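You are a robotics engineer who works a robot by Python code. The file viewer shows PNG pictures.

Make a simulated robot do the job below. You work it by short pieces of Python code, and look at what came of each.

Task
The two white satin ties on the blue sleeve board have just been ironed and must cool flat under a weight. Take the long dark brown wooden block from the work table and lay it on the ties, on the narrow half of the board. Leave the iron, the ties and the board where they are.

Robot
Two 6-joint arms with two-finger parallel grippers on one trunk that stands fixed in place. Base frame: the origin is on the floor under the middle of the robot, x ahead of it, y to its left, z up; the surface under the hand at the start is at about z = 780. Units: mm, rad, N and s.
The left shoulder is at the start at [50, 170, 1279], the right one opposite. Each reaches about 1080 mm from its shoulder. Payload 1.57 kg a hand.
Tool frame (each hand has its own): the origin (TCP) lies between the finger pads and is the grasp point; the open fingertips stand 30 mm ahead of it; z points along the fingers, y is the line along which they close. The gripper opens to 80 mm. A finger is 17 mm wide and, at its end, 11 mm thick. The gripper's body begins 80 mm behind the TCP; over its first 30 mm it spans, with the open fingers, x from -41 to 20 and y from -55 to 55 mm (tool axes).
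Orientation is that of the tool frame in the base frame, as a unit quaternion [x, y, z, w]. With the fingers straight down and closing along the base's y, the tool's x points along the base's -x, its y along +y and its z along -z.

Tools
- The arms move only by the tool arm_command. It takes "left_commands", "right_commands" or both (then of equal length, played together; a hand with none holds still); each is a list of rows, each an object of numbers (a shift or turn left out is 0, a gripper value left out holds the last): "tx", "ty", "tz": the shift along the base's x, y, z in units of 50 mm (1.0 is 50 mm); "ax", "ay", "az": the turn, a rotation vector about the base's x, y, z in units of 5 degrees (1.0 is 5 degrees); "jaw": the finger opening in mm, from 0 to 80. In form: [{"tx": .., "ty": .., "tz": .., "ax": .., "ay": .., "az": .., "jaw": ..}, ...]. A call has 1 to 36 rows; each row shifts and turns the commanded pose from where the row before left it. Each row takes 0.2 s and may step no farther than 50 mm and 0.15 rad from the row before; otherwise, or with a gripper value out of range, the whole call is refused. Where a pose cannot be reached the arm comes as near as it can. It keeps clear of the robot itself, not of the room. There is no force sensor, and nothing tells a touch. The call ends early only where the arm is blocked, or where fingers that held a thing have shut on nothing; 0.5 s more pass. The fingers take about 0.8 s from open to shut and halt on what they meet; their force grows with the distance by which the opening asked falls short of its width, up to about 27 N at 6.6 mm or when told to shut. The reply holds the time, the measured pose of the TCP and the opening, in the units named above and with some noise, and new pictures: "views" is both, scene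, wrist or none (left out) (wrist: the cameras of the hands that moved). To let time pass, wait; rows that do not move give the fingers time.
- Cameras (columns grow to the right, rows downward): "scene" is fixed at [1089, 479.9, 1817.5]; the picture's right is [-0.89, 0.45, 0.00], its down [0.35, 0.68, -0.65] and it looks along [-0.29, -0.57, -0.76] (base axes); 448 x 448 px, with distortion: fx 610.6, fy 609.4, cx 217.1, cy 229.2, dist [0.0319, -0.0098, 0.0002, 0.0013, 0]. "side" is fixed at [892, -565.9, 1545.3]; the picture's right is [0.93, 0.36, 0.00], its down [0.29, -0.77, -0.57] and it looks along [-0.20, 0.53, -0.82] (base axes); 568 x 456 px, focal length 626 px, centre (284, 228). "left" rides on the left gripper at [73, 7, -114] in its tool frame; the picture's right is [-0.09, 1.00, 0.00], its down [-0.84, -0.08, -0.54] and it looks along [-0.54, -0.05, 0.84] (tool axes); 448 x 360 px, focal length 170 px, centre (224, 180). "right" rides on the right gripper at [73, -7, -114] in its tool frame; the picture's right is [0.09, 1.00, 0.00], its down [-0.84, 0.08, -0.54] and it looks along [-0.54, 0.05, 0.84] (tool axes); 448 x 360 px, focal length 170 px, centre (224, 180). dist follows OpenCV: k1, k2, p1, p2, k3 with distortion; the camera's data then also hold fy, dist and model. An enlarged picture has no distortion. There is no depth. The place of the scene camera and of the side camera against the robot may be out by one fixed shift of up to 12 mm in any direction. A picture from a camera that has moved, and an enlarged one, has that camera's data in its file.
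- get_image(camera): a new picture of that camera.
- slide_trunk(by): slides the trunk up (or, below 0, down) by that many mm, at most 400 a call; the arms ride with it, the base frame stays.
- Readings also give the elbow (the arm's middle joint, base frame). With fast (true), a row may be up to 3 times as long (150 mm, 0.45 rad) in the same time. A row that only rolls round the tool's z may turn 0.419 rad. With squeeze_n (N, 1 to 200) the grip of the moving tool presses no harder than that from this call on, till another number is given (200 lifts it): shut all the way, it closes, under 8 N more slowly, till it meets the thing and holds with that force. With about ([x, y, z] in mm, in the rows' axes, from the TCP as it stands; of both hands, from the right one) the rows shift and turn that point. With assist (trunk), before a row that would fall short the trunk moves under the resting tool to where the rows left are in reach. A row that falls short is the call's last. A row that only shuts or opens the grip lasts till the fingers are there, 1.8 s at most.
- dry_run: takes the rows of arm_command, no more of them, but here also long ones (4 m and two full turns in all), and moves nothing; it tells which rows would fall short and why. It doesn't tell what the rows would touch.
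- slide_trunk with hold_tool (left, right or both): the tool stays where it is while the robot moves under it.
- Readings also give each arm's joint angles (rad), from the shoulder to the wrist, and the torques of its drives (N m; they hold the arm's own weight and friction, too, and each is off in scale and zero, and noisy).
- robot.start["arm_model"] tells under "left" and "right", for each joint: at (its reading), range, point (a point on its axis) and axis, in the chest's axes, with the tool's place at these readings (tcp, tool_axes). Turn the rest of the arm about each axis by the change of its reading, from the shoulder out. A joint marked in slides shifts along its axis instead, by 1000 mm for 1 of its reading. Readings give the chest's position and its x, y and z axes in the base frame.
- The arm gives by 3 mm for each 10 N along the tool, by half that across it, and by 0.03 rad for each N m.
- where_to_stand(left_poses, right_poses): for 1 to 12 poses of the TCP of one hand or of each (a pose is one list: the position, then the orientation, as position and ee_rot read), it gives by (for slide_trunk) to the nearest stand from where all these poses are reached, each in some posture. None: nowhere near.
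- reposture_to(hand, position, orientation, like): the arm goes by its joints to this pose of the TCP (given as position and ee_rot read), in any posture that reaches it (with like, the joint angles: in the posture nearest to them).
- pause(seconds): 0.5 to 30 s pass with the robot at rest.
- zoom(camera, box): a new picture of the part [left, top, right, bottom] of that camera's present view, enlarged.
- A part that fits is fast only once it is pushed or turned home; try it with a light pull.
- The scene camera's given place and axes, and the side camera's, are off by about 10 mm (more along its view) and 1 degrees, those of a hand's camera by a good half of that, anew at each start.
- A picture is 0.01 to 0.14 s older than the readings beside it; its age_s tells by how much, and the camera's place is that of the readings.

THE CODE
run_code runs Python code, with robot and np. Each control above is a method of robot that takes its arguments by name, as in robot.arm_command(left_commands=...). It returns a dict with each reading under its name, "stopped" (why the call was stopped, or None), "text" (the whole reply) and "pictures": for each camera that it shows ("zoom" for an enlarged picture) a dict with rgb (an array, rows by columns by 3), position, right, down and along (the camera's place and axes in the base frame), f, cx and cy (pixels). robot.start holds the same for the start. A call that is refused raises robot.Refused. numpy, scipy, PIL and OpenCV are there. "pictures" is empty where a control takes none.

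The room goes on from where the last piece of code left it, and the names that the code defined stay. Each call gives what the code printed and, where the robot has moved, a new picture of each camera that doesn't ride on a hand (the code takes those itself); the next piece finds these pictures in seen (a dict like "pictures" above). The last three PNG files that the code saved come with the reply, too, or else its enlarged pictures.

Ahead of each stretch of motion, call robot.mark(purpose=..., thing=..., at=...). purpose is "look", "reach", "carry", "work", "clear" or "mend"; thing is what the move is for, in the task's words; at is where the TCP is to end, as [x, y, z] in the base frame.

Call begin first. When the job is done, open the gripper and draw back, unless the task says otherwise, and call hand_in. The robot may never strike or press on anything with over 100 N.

Request:
begin()

```text
The code runs in /workdir/runs/start0.
time_s: 0.0
left_position: [793.4, 169.6, 1057.7]
left_ee_rot: [0.0, 1.0, 0.001, -0.001]
left_grip_width: 79.8
left_joint angles: [0.0, 0.0, 0.171, 0.171, 0.0, -1.569, 0.0]
left_joint torques: [0.09, -0.1, 0.25, -0.36, 0.01, -0.03, -0.01]
left_elbow: [693.6, 168.8, 1281.2]
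right_position: [699.5, -410.8, 1056.9]
right_ee_rot: [0.0, 1.0, 0.0, 0.002]
right_grip_width: 80.4
right_joint angles: [0.354, 0.0, 0.131, 0.161, 0.0, -1.569, -0.356]
right_joint torques: [-0.02, 0.06, -0.12, 0.0, -0.02, -0.02, 0.02]
right_elbow: [602.6, -373.2, 1279.9]
trunk travel left (down, up): [-784.0, 186.0]
chest position: [2.6, -0.6, 1278.4]
chest axes: [[1.0, -0.0002, -0.0016], [0.0002, 1.0, 0.0004], [0.0016, -0.0004, 1.0]]
at 0 s; pictures: scene, side
```

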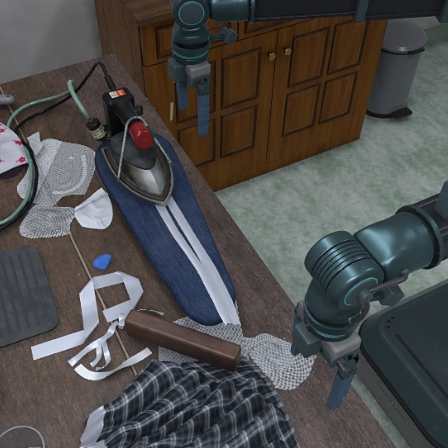

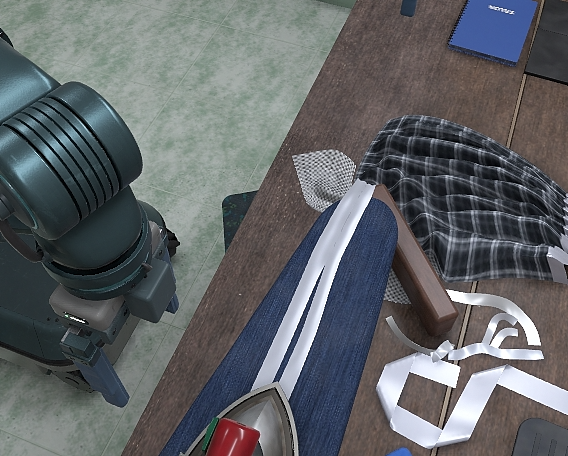

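```python
from PIL import Image
import json
print({k:(v if k not in('pictures','text') else '...') for k,v in robot.start.items()})
P={}
for c in ['scene','side','left','right']:
    r=robot.get_image(camera=c)
    P[c]=r['pictures'][c]
    print(c,{k:v for k,v in P[c].items() if k!='rgb'})
    Image.fromarray(P[c]['rgb']).resize((P[c]['rgb'].shape[1]*2,P[c]['rgb'].shape[0]*2),Image.LANCZOS).save(f'{c}0.png')
```

```text
{'stopped': None, 'text': '...', 'time_s': 0.0, 'left_position': [793.4, 169.6, 1057.7], 'left_ee_rot': [0.0, 1.0, 0.001, -0.001], 'left_grip_width': 79.8, 'left_joint angles': [0.0, 0.0, 0.171, 0.171, 0.0, -1.569, 0.0], 'left_joint torques': [0.09, -0.1, 0.25, -0.36, 0.01, -0.03, -0.01], 'left_elbow': [693.6, 168.8, 1281.2], 'right_position': [699.5, -410.8, 1056.9], 'right_ee_rot': [0.0, 1.0, 0.0, 0.002], 'right_grip_width': 80.4, 'right_joint angles': [0.354, 0.0, 0.131, 0.161, 0.0, -1.569, -0.356], 'right_joint torques': [-0.02, 0.06, -0.12, 0.0, -0.02, -0.02, 0.02], 'right_elbow': [602.6, -373.2, 1279.9], 'trunk travel left (down, up)': [-784.0, 186.0], 'chest position': [2.6, -0.6, 1278.4], 'chest axes': [[1.0, -0.0002, -0.0016], [0.0002, 1.0, 0.0004], [0.0016, -0.0004, 1.0]], 'pictures': '...', 'arm_model': {'left': {'at': [-0.00017, 0.0, 0.17087, 0.17087, -0.00052, -1.56992, 0.0007], 'range': [[-1.8675, 1.8675], [0.0, 0.0], [0.0, 0.24435], [0.0, 0.24435], [-2.86234, 2.86234], [-2.00713, 2.00713], [-3.00197, 3.00197]], 'point': [[48.1, 170.4, -109.3], [47.9, 170.5, 0.7], [498.7, 170.4, 1.5], [689.6, 170.4, 1.8], [689.6, 170.4, 1.8], [789.6, 170.4, 2.0], [789.7, 170.4, -63.0]], 'axis': [[-0.0016, 0.0004, 1.0], [0.0, 0.0, 0.0], [1.0, -0.0001, 0.0017], [1.0, -0.0001, 0.0017], [-1.0, 0.0001, -0.0017], [-0.0001, -1.0, -0.0002], [-0.0026, -0.0002, 1.0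]], 'slides': [False, False, True, True, False, False, False], 'tcp': [790.1, 170.4, -218.0], 'tool_axes': [[-1.0, -0.0006, -0.0026], [-0.0006, 1.0, 0.0001], [0.0026, 0.0002, -1.0]]}, 'right': {'at': [0.355, 0.00017, 0.1302, 0.16057, 0.0007, -1.56818, -0.35517], 'range': [[-1.8675, 1.8675], [0.0, 0.0], [0.0, 0.24435], [0.0, 0.24435], [-2.86234, 2.86234], [-2.00713, 2.00713], [-3.00197, 3.00197]], 'point': [[48.1, -169.6, -109.1], [47.9, -169.5, 0.9], [432.4, -312.1, 1.5], [601.8, -374.9, 1.9], [601.8, -374.9, 1.9], [695.6, -409.6, 2.0], [695.9, -409.7, -63.0]], 'axis': [[0.0016, -0.0004, -1.0], [0.0, 0.0, 0.0], [0.9377, -0.3476, 0.0017], [0.9377, -0.3476, 0.0017], [0.9377, -0.3476, 0.0017], [-0.3476, -0.9376, -0.0009], [0.0043, -0.0006, -1.0]], 'slides': [False, False, True, True, False, False, False], 'tcp': [696.5, -409.8, -218.0], 'tool_axes': [[-1.0, -0.0002, -0.0043], [-0.0002, 1.0, -0.0006], [0.0043, -0.0006, -1.0]]}}}
scene {'position': array([1089. ,  479.9, 1817.5]), 'right': array([-0.8906,  0.4548,  0.    ]), 'down': array([ 0.3474,  0.6802, -0.6455]), 'along': array([-0.2936, -0.5749, -0.7638]), 'f': 610.6, 'cx': 217.1, 'cy': 229.2, 'fy': 609.4, 'dist': array([ 0.0319, -0.0098,  0.0002,  0.0013,  0.    ]), 'model': 'radial', 'age_s': 0.019}
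side {'position': array([ 892. , -565.9, 1545.3]), 'right': array([0.9335, 0.3586, 0.    ]), 'down': array([ 0.295 , -0.7679, -0.5685]), 'along': array([-0.2039,  0.5307, -0.8227]), 'f': 626.4, 'cx': 284.0, 'cy': 228.0, 'age_s': 0.026}
left {'position': array([ 721.3,  175. , 1170.2]), 'right': array([0.0914, 0.9958, 0.0017]), 'down': array([ 0.8377, -0.0779,  0.5406]), 'along': array([ 0.5384, -0.048 , -0.8413]), 'f': 170.3, 'cx': 224.0, 'cy': 180.0, 'age_s': 0.024}
right {'position': array([ 626.4, -417.9, 1171.3]), 'right': array([-9.260e-02,  9.958e-01,  3.000e-04]), 'down': array([0.8367, 0.0776, 0.5421]), 'along': array([ 0.5398,  0.0504, -0.8402]), 'f': 170.3, 'cx': 224.0, 'cy': 180.0, 'age_s': 0.02}
at 0 s; pictures: side0.png, left0.png, right0.png
```

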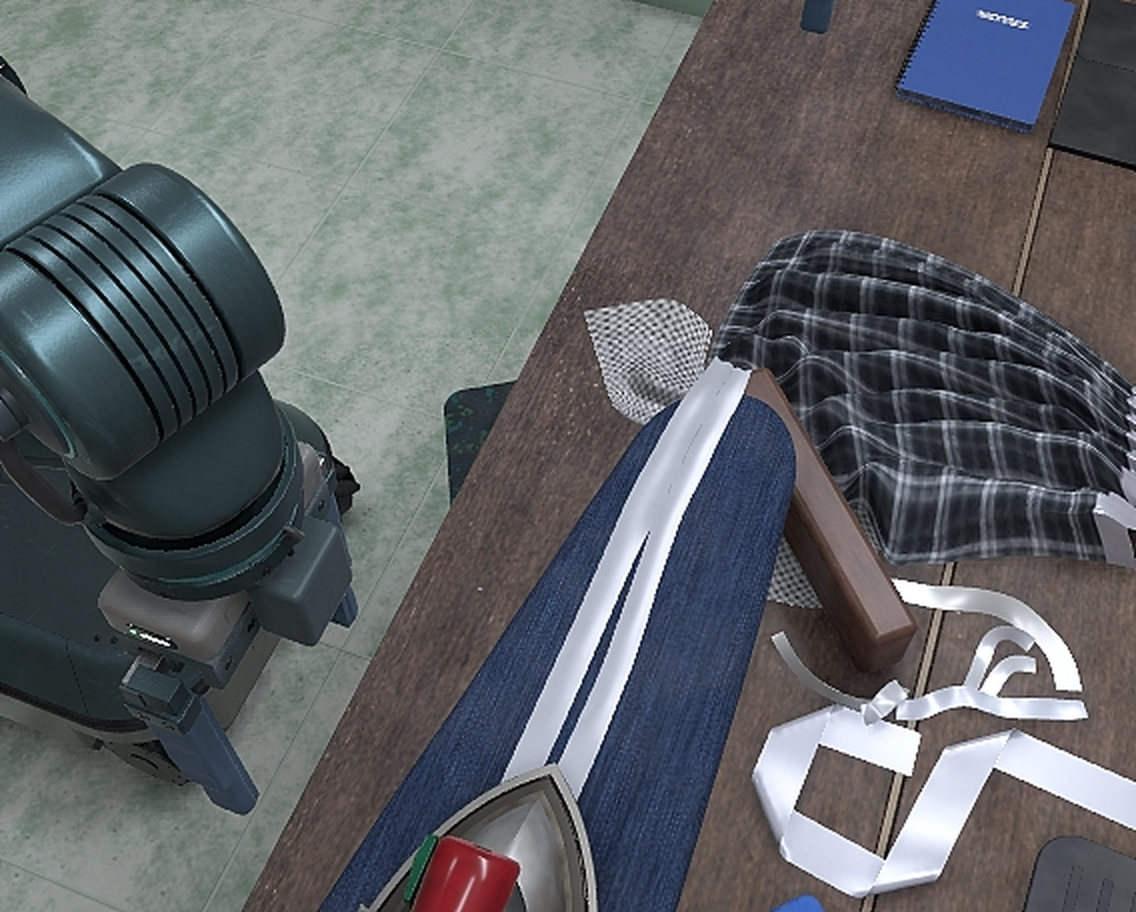

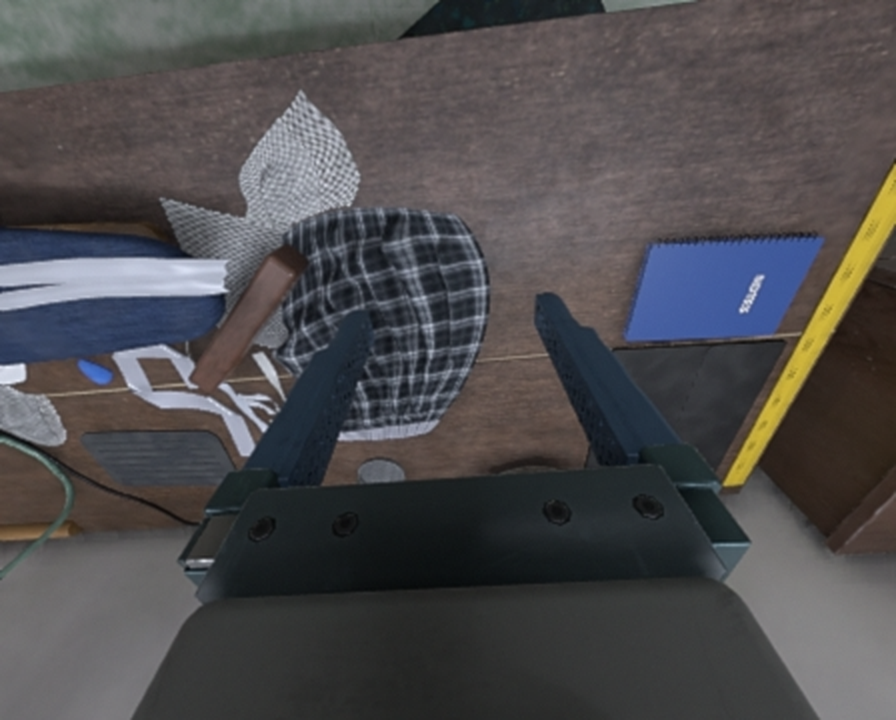

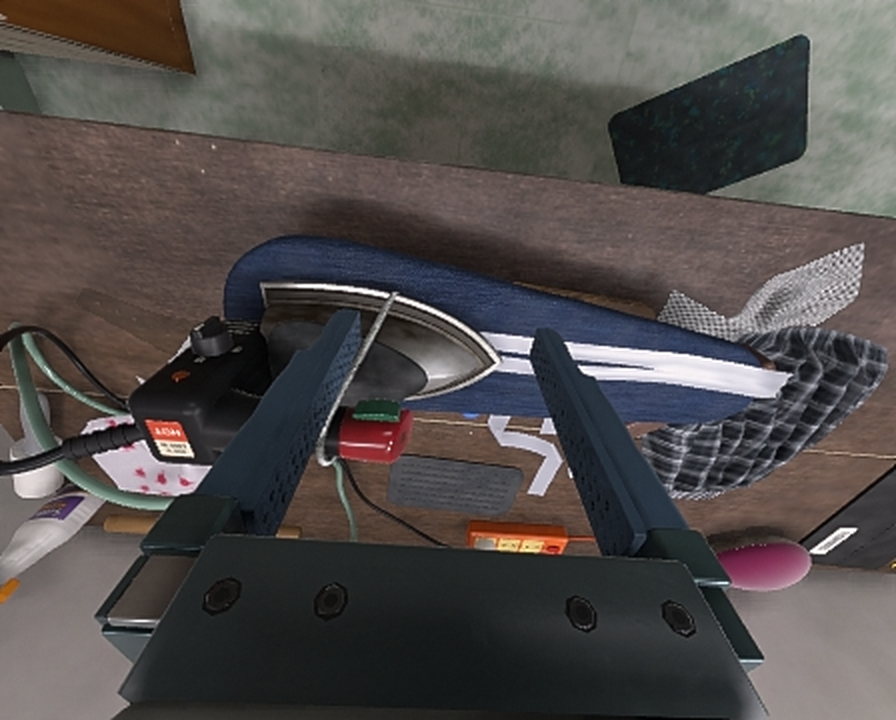

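```python
Z={}
def zm(c,box,name):
    r=robot.zoom(camera=c,box=box)
    p=r['pictures']['zoom']; Z[name]=p
    print(name,p['rgb'].shape,{k:v for k,v in p.items() if k!='rgb'})
    Image.fromarray(p['rgb']).save(name+'.png')
    return p
zm('scene',[110,250,270,410],'sc1');
zm('side',[320,160,500,350],'sd1');
zm('left',[60,100,180,220],'l1');
```

```text
sc1 (448, 448, 3) {'position': array([1089. ,  479.9, 1817.5]), 'right': array([-0.8906,  0.4548,  0.    ]), 'down': array([ 0.3474,  0.6802, -0.6455]), 'along': array([-0.2936, -0.5749, -0.7638]), 'f': 1710.8, 'cx': 299.9, 'cy': -58.3, 'age_s': 0.019}
sd1 (456, 568, 3) {'position': array([ 892. , -565.9, 1545.3]), 'right': array([0.9335, 0.3586, 0.    ]), 'down': array([ 0.295 , -0.7679, -0.5685]), 'along': array([-0.2039,  0.5307, -0.8227]), 'f': 1503.4, 'cx': -18.4, 'cy': 163.2, 'age_s': 0.026}
l1 (360, 448, 3) {'position': array([ 721.3,  175. , 1170.2]), 'right': array([0.0914, 0.9958, 0.0017]), 'down': array([ 0.8377, -0.0779,  0.5406]), 'along': array([ 0.5384, -0.048 , -0.8413]), 'f': 511.0, 'cx': 536.0, 'cy': 240.0, 'age_s': 0.024}
at 0 s; pictures: sc1.png, sd1.png, l1.png
```

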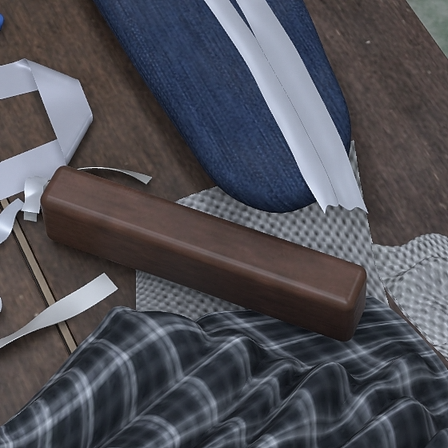

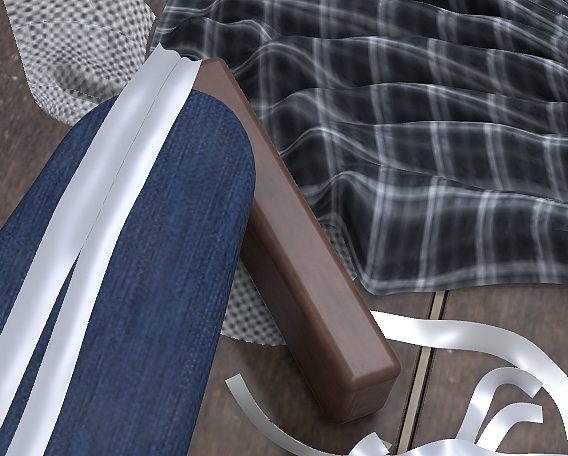

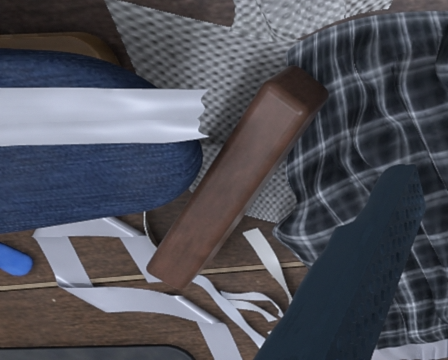

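```python
import cv2
def ray(p,u,v):
    x=(u-p['cx'])/p['f']; y=(v-p['cy'])/p.get('fy',p['f'])
    if 'dist' in p:
        pts=cv2.undistortPoints(np.array([[[x,y]]],float),np.eye(3),np.array(p['dist']))
        x,y=pts[0,0]
    d=np.array(p['along'])+x*np.array(p['right'])+y*np.array(p['down'])
    return np.array(p['position'],float),d/np.linalg.norm(d)
def tri(*obs):
    A=np.zeros((3,3));b=np.zeros(3);R=[ray(*o) for o in obs]
    for o,d in R:
        M=np.eye(3)-np.outer(d,d);A+=M;b+=M@o
    X=np.linalg.solve(A,b)
    return X.round(1),[round(float(np.linalg.norm(np.cross(X-o,d))),1) for o,d in R]
def onz(p,u,v,z):
    o,d=ray(p,u,v);return (o+d*(z-o[2])/d[2]).round(1)
def proj(p,X):
    X=np.array(X,float)-p['position']
    z=X@p['along'];x=X@p['right']/z;y=X@p['down']/z
    if 'dist' in p:
        k1,k2,p1,p2,k3=p['dist'];r2=x*x+y*y;s=1+k1*r2+k2*r2*r2
        x,y=x*s+2*p1*x*y+p2*(r2+2*x*x),y*s+p1*(r2+2*y*y)+2*p2*x*y
    return np.array([p['cx']+p['f']*x,p['cy']+p.get('fy',p['f'])*y]).T
sc,sd,l1=Z['sc1'],Z['sd1'],Z['l1']
print('far end top corner -y',tri((sc,62,168),(sd,352,384),(l1,148,270)))
print('far end top corner +y',tri((sc,46,198),(sd,398,370),(l1,178,287)))
print('near end top corner +y',tri((sc,351,301),(sd,218,58),(l1,303,112)))
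print('near end top corner -y',tri((sc,364,268),(l1,270,84)))
print('tie end -x',tri((sc,367,212),(sd,160,43),(l1,207,90)))
print('tie end +x',tri((sc,324,213),(sd,201,60),(l1,209,137)))
print('ribbon tip',tri((sc,150,181),(sd,232,377)))
print('mesh tip', tri((P['scene'],313,357),(P['side'],292,155),(P['left'],150,45)))
zm('scene',[80,110,280,340],'sc2');
zm('side',[150,160,450,456],'sd2');
zm('right',[220,120,420,280],'r1');
```

```text
far end top corner -y (array([ 944. , -164.5,  825.3]), [3.3, 3.2, 4.7])
far end top corner +y (array([ 963.7, -147.7,  825.3]), [3.9, 4.4, 5.1])
near end top corner +y (array([819.5,  16.1, 834.8]), [6.1, 1.9, 6.0])
near end top corner -y (array([7.993e+02, 5.000e-01, 8.358e+02]), [5.0, 5.0])
tie end -x (array([790.3, -16.4, 873.3]), [5.3, 1.0, 5.2])
tie end +x (array([816.4, -24.6, 878.7]), [4.6, 0.9, 4.6])
ribbon tip (array([ 885.8, -155. ,  774.1]), [0.7, 0.7])
mesh tip (array([670.8,  57.3, 788.1]), [9.0, 5.2, 8.0])
sc2 (448, 448, 3) {'position': array([1089. ,  479.9, 1817.5]), 'right': array([-0.8906,  0.4548,  0.    ]), 'down': array([ 0.3474,  0.6802, -0.6455]), 'along': array([-0.2936, -0.5749, -0.7638]), 'f': 1188.6, 'cx': 296.1, 'cy': 232.1, 'age_s': 0.019}
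sd2 (456, 568, 3) {'position': array([ 892. , -565.9, 1545.3]), 'right': array([0.9335, 0.3586, 0.    ]), 'down': array([ 0.295 , -0.7679, -0.5685]), 'along': array([-0.2039,  0.5307, -0.8227]), 'f': 965.0, 'cx': 259.4, 'cy': 104.8, 'age_s': 0.026}
r1 (360, 448, 3) {'position': array([ 626.4, -417.9, 1171.3]), 'right': array([-9.260e-02,  9.958e-01,  3.000e-04]), 'down': array([0.8367, 0.0776, 0.5421]), 'along': array([ 0.5398,  0.0504, -0.8402]), 'f': 381.5, 'cx': 9.0, 'cy': 135.2, 'age_s': 0.02}
at 0 s; pictures: sc2.png, sd2.png, r1.png
```

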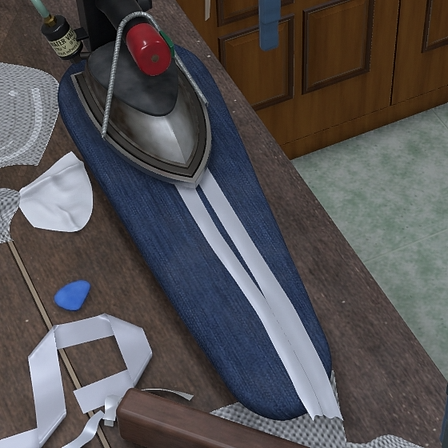

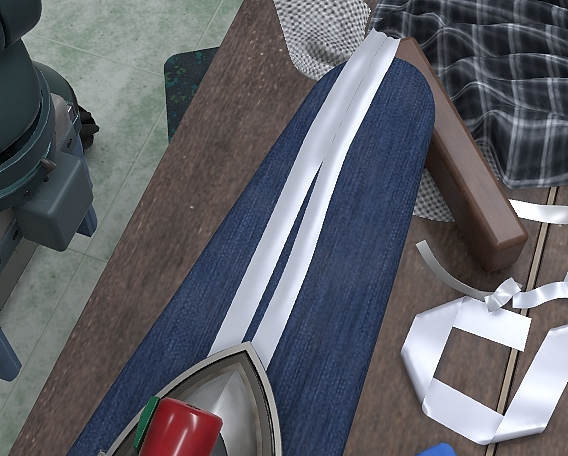

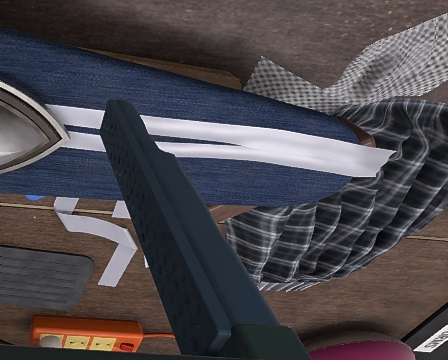

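```python
sc2,sd2,r1=Z['sc2'],Z['sd2'],Z['r1']
print('iron tip',tri((sc2,195,186),(sd2,250,343),(r1,68,137)))
print('V',tri((sc2,266,298),(sd2,323,161),(r1,249,147)))
print('tie end -x',tri((sc2,342,417),(sd2,372,29),(r1,393,151)))
print('tie end +x',tri((sc2,313,419),(sd2,400,40),(r1,375,177)))
def big(name,s=2,step=50):
    im=Z[name]['rgb']; im=cv2.resize(im,None,fx=s,fy=s,interpolation=cv2.INTER_CUBIC)
    im=(255*(im/255.)**0.7).astype(np.uint8)
    for u in range(0,im.shape[1]//s,step):
        cv2.line(im,(u*s,0),(u*s,8),(255,255,0),1);cv2.putText(im,str(u),(u*s+2,20),0,.4,(255,255,0))
    for v in range(0,im.shape[0]//s,step):
        cv2.line(im,(0,v*s),(8,v*s),(255,255,0),1);cv2.putText(im,str(v),(10,v*s+4),0,.4,(255,255,0))
    Image.fromarray(im).save(name+'b.png')
zm('scene',[115,275,250,410],'sc3');big('sc3')
zm('side',[345,175,485,345],'sd3');big('sd3')
zm('left',[85,115,165,205],'l3');big('l3')
```

```text
iron tip (array([ 799.4, -338.4,  883.9]), [8.3, 5.3, 12.4])
V (array([ 798. , -170.6,  878.3]), [7.3, 3.8, 10.6])
tie end -x (array([794.4, -19.9, 869.7]), [7.4, 5.4, 12.4])
tie end +x (array([821.5, -27.4, 876.3]), [8.1, 4.6, 12.2])
sc3 (448, 448, 3) {'position': array([1089. ,  479.9, 1817.5]), 'right': array([-0.8906,  0.4548,  0.    ]), 'down': array([ 0.3474,  0.6802, -0.6455]), 'along': array([-0.2936, -0.5749, -0.7638]), 'f': 2028.1, 'cx': 338.8, 'cy': -152.3, 'age_s': 0.019}
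sd3 (456, 568, 3) {'position': array([ 892. , -565.9, 1545.3]), 'right': array([0.9335, 0.3586, 0.    ]), 'down': array([ 0.295 , -0.7679, -0.5685]), 'along': array([-0.2039,  0.5307, -0.8227]), 'f': 1680.3, 'cx': -67.4, 'cy': 142.2, 'age_s': 0.026}
l3 (360, 448, 3) {'position': array([ 721.3,  175. , 1170.2]), 'right': array([0.0914, 0.9958, 0.0017]), 'down': array([ 0.8377, -0.0779,  0.5406]), 'along': array([ 0.5384, -0.048 , -0.8413]), 'f': 681.3, 'cx': 620.0, 'cy': 260.0, 'age_s': 0.024}
at 0 s; pictures: sd3b.png, l3.png, l3b.png
```

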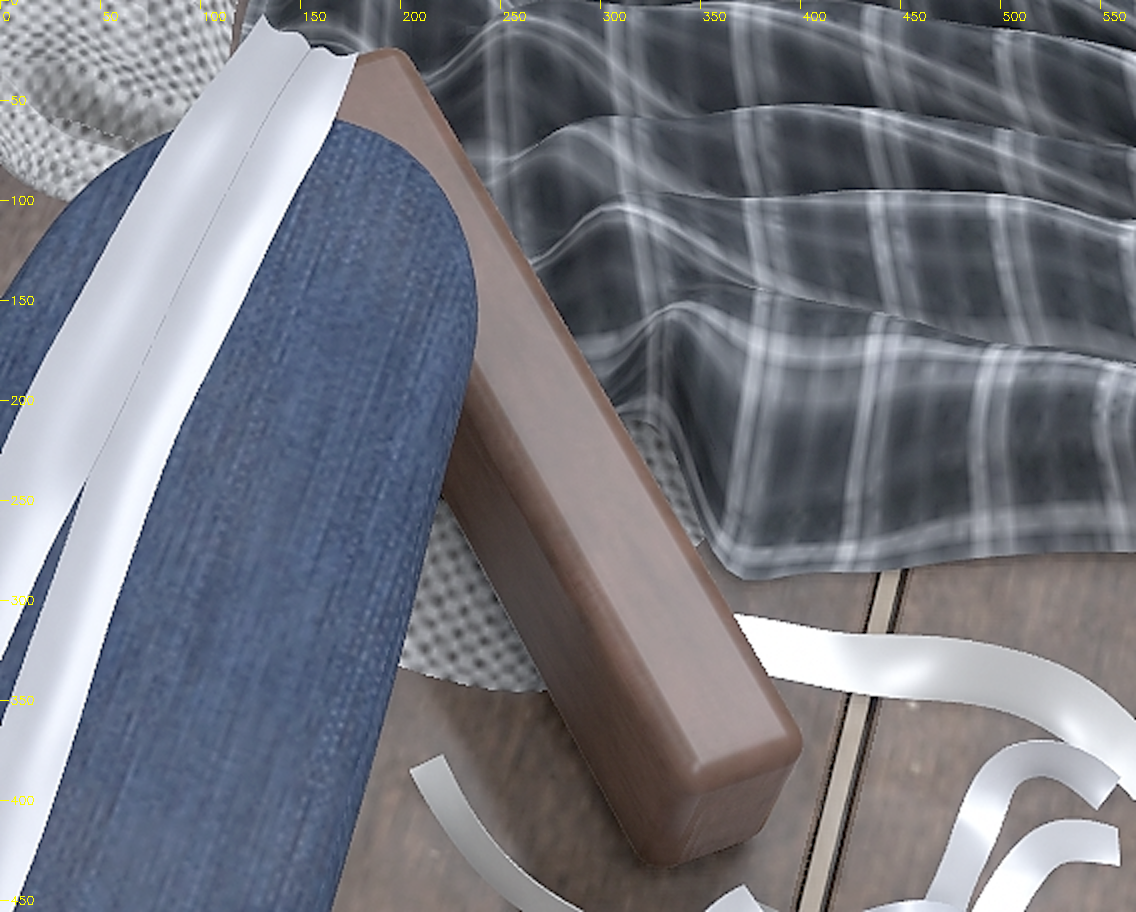

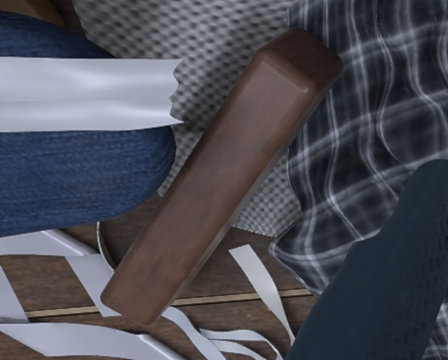

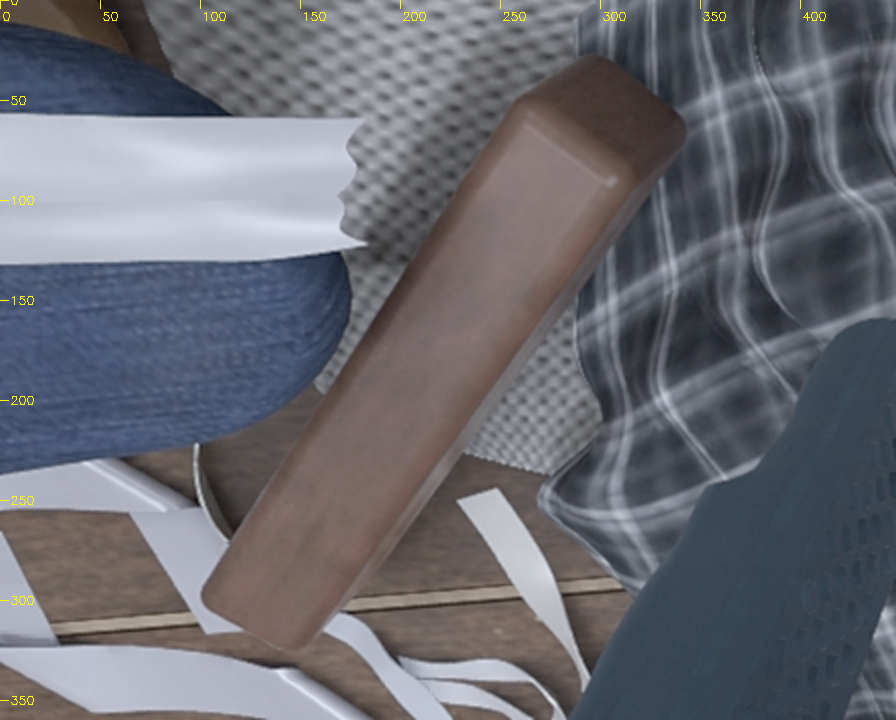

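View /workdir/runs/start0/sc3b.png

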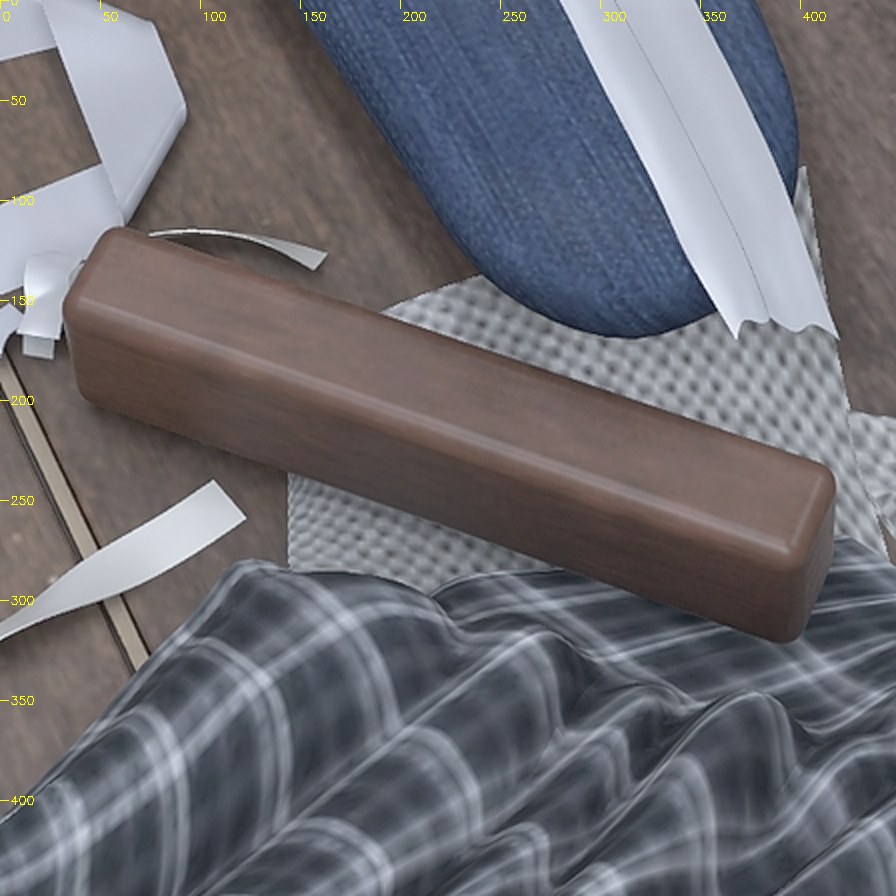

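```python
from scipy.spatial.transform import Rotation as Rot
def zq(c,box,name):
    r=robot.zoom(camera=c,box=box); Z[name]=r['pictures']['zoom']; big(name); return r
zq('scene',[155,70,235,150],'scR');
zq('scene',[280,320,380,420],'scL');
r=zq('side',[50,270,210,420],'sdR');
print(r['text'])
for h in ['left','right']:
    X=np.array(robot.start[h+'_position']);R=Rot.from_quat(robot.start[h+'_ee_rot'])
    for s in (-1,1):
        T=X+R.apply([0,s*45.5,30])
        print(h,s,T,{n:proj(Z[n],T).round(0) for n in ['scR','scL','sdR']},proj(P['side'],T).round(1),proj(P[h],T).round(1))
```

```text
3.04 times; it has an f, cx and cy of its own
left -1 [ 793.33990912  124.16009088 1027.60912018] {'scR': array([ 736., 1523.]), 'scL': array([30., 99.]), 'sdR': array([1116., -748.])} [403.8  23.9] [177.2 166.5]
left 1 [ 793.34009112  215.15990888 1027.79111982] {'scR': array([ 928., 1814.]), 'scL': array([185., 332.]), 'sdR': array([1168., -868.])} [420.9 -15.7] [274.4 158.5]
right -1 [ 699.61999952 -456.3        1026.90024   ] {'scR': array([133., 180.]), 'scL': array([-453., -978.]), 'sdR': array([242., 431.])} [116.3 411.9] [175.7 158.6]
right 1 [ 699.61999952 -365.3        1026.90024   ] {'scR': array([241., 324.]), 'scL': array([-366., -862.]), 'sdR': array([394., 152.])} [166.1 319.9] [271.5 166.5]
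at 0 s; pictures: scRb.png, scLb.png, sdRb.png
```

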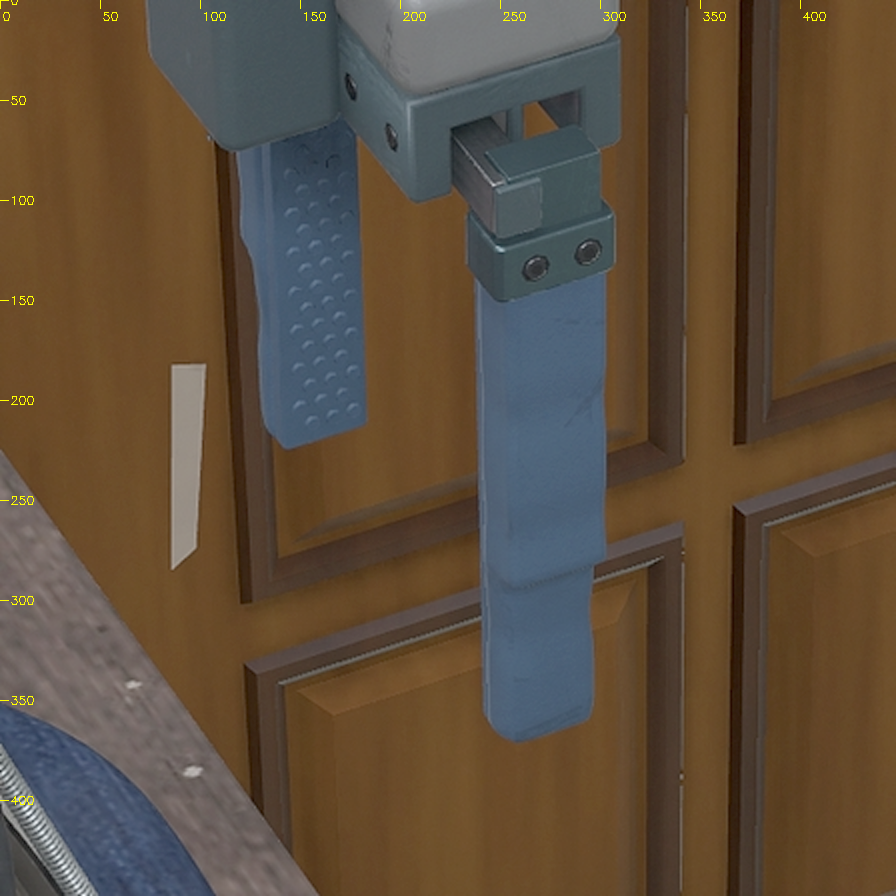

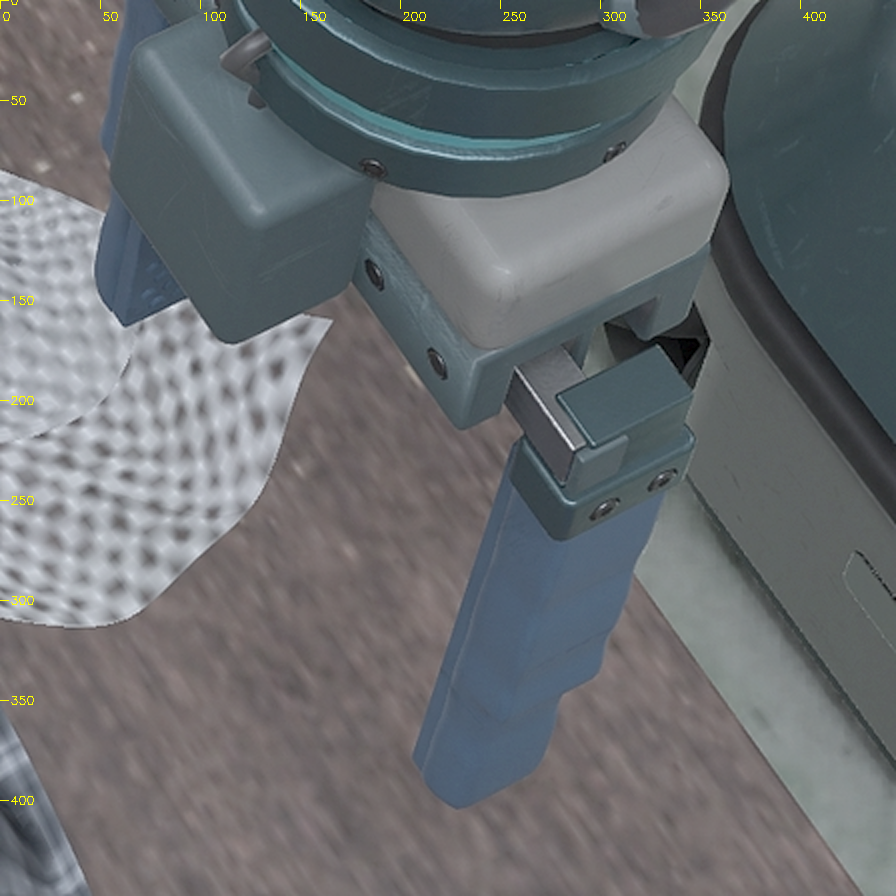

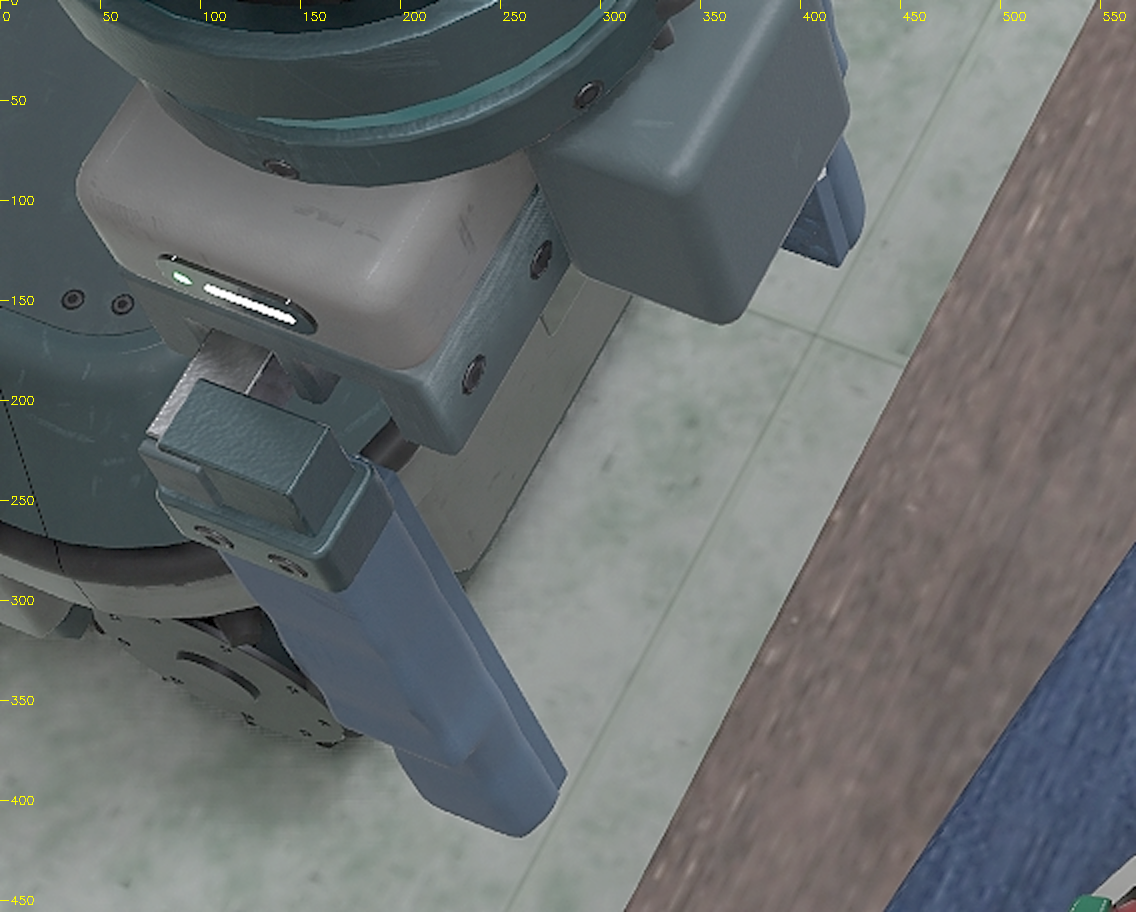

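```python
zq('scene',[20,240,170,390],'sc4');
zq('side',[370,280,568,456],'sd4');
zq('left',[20,150,150,240],'l4');
```

```text
at 0 s; pictures: sc4b.png, sd4b.png, l4b.png
```

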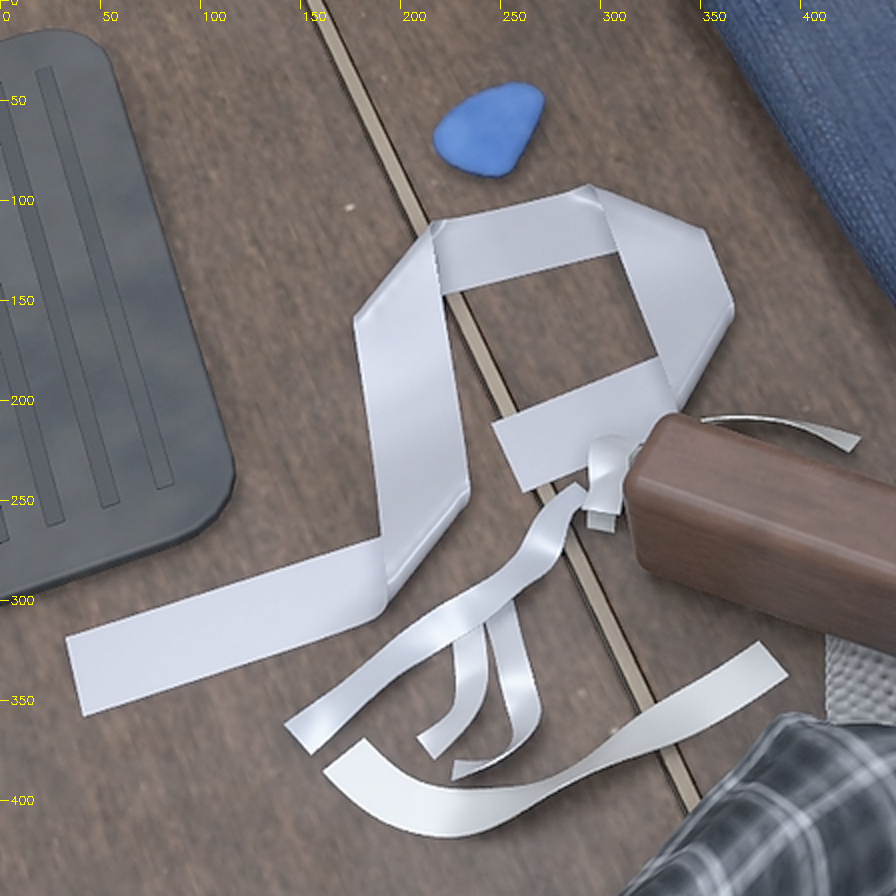

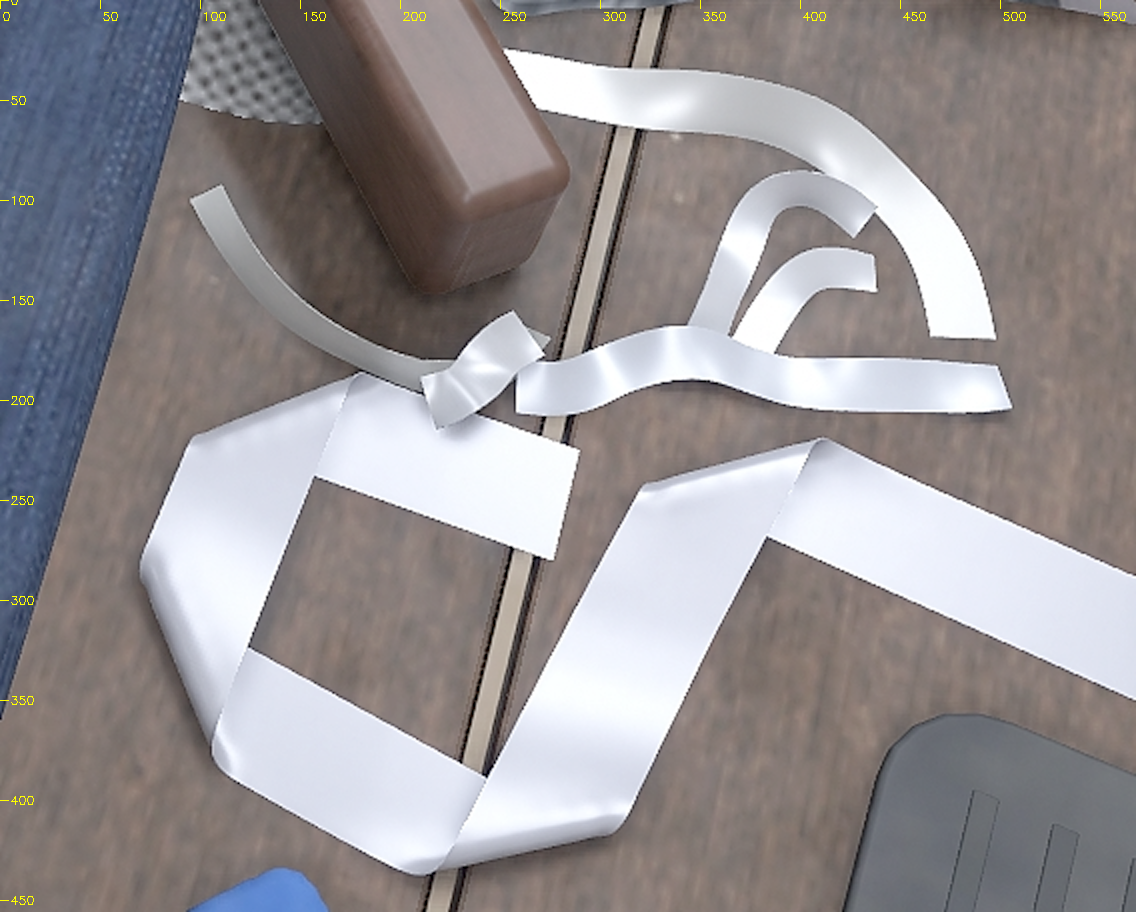

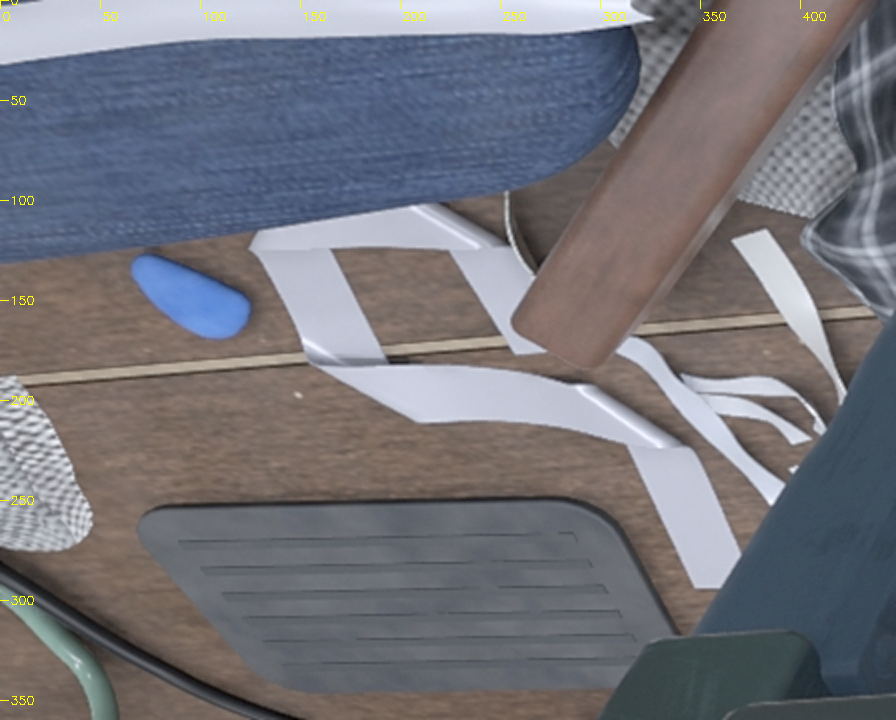

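```python
zq('left',[150,120,310,220],'l5');
zq('right',[160,130,300,255],'r5');
zq('right',[310,110,448,220],'r6');
```

```text
at 0 s; pictures: l5b.png, r5b.png, r6b.png
```

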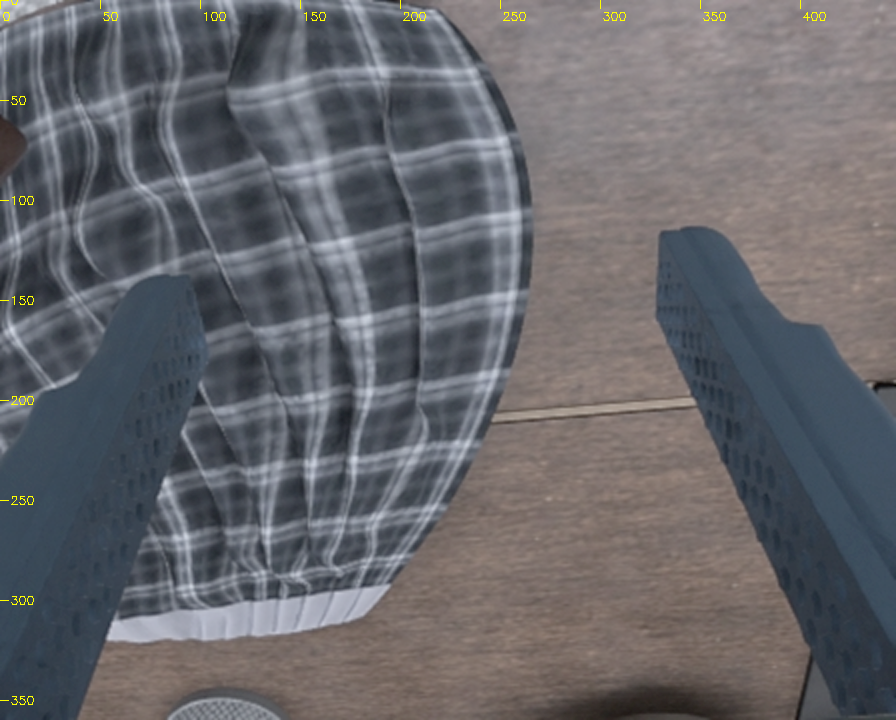

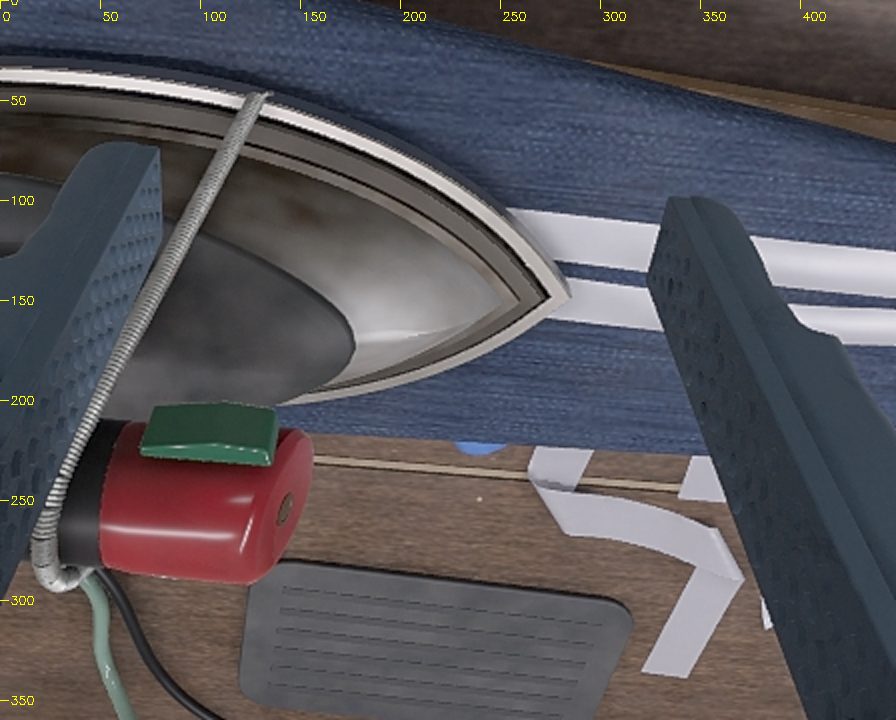

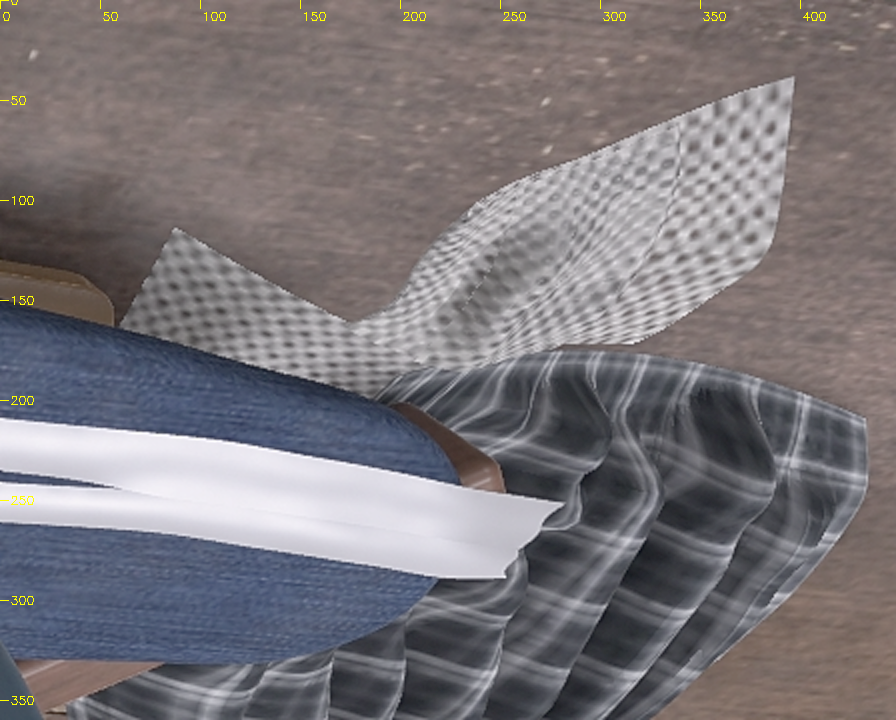

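```python
zq('left',[60,30,200,140],'l6');
zq('side',[280,0,430,170],'sd6');
zq('side',[220,250,350,400],'sd7');
```

```text
at 0 s; pictures: l6b.png, sd6b.png, sd7b.png
```

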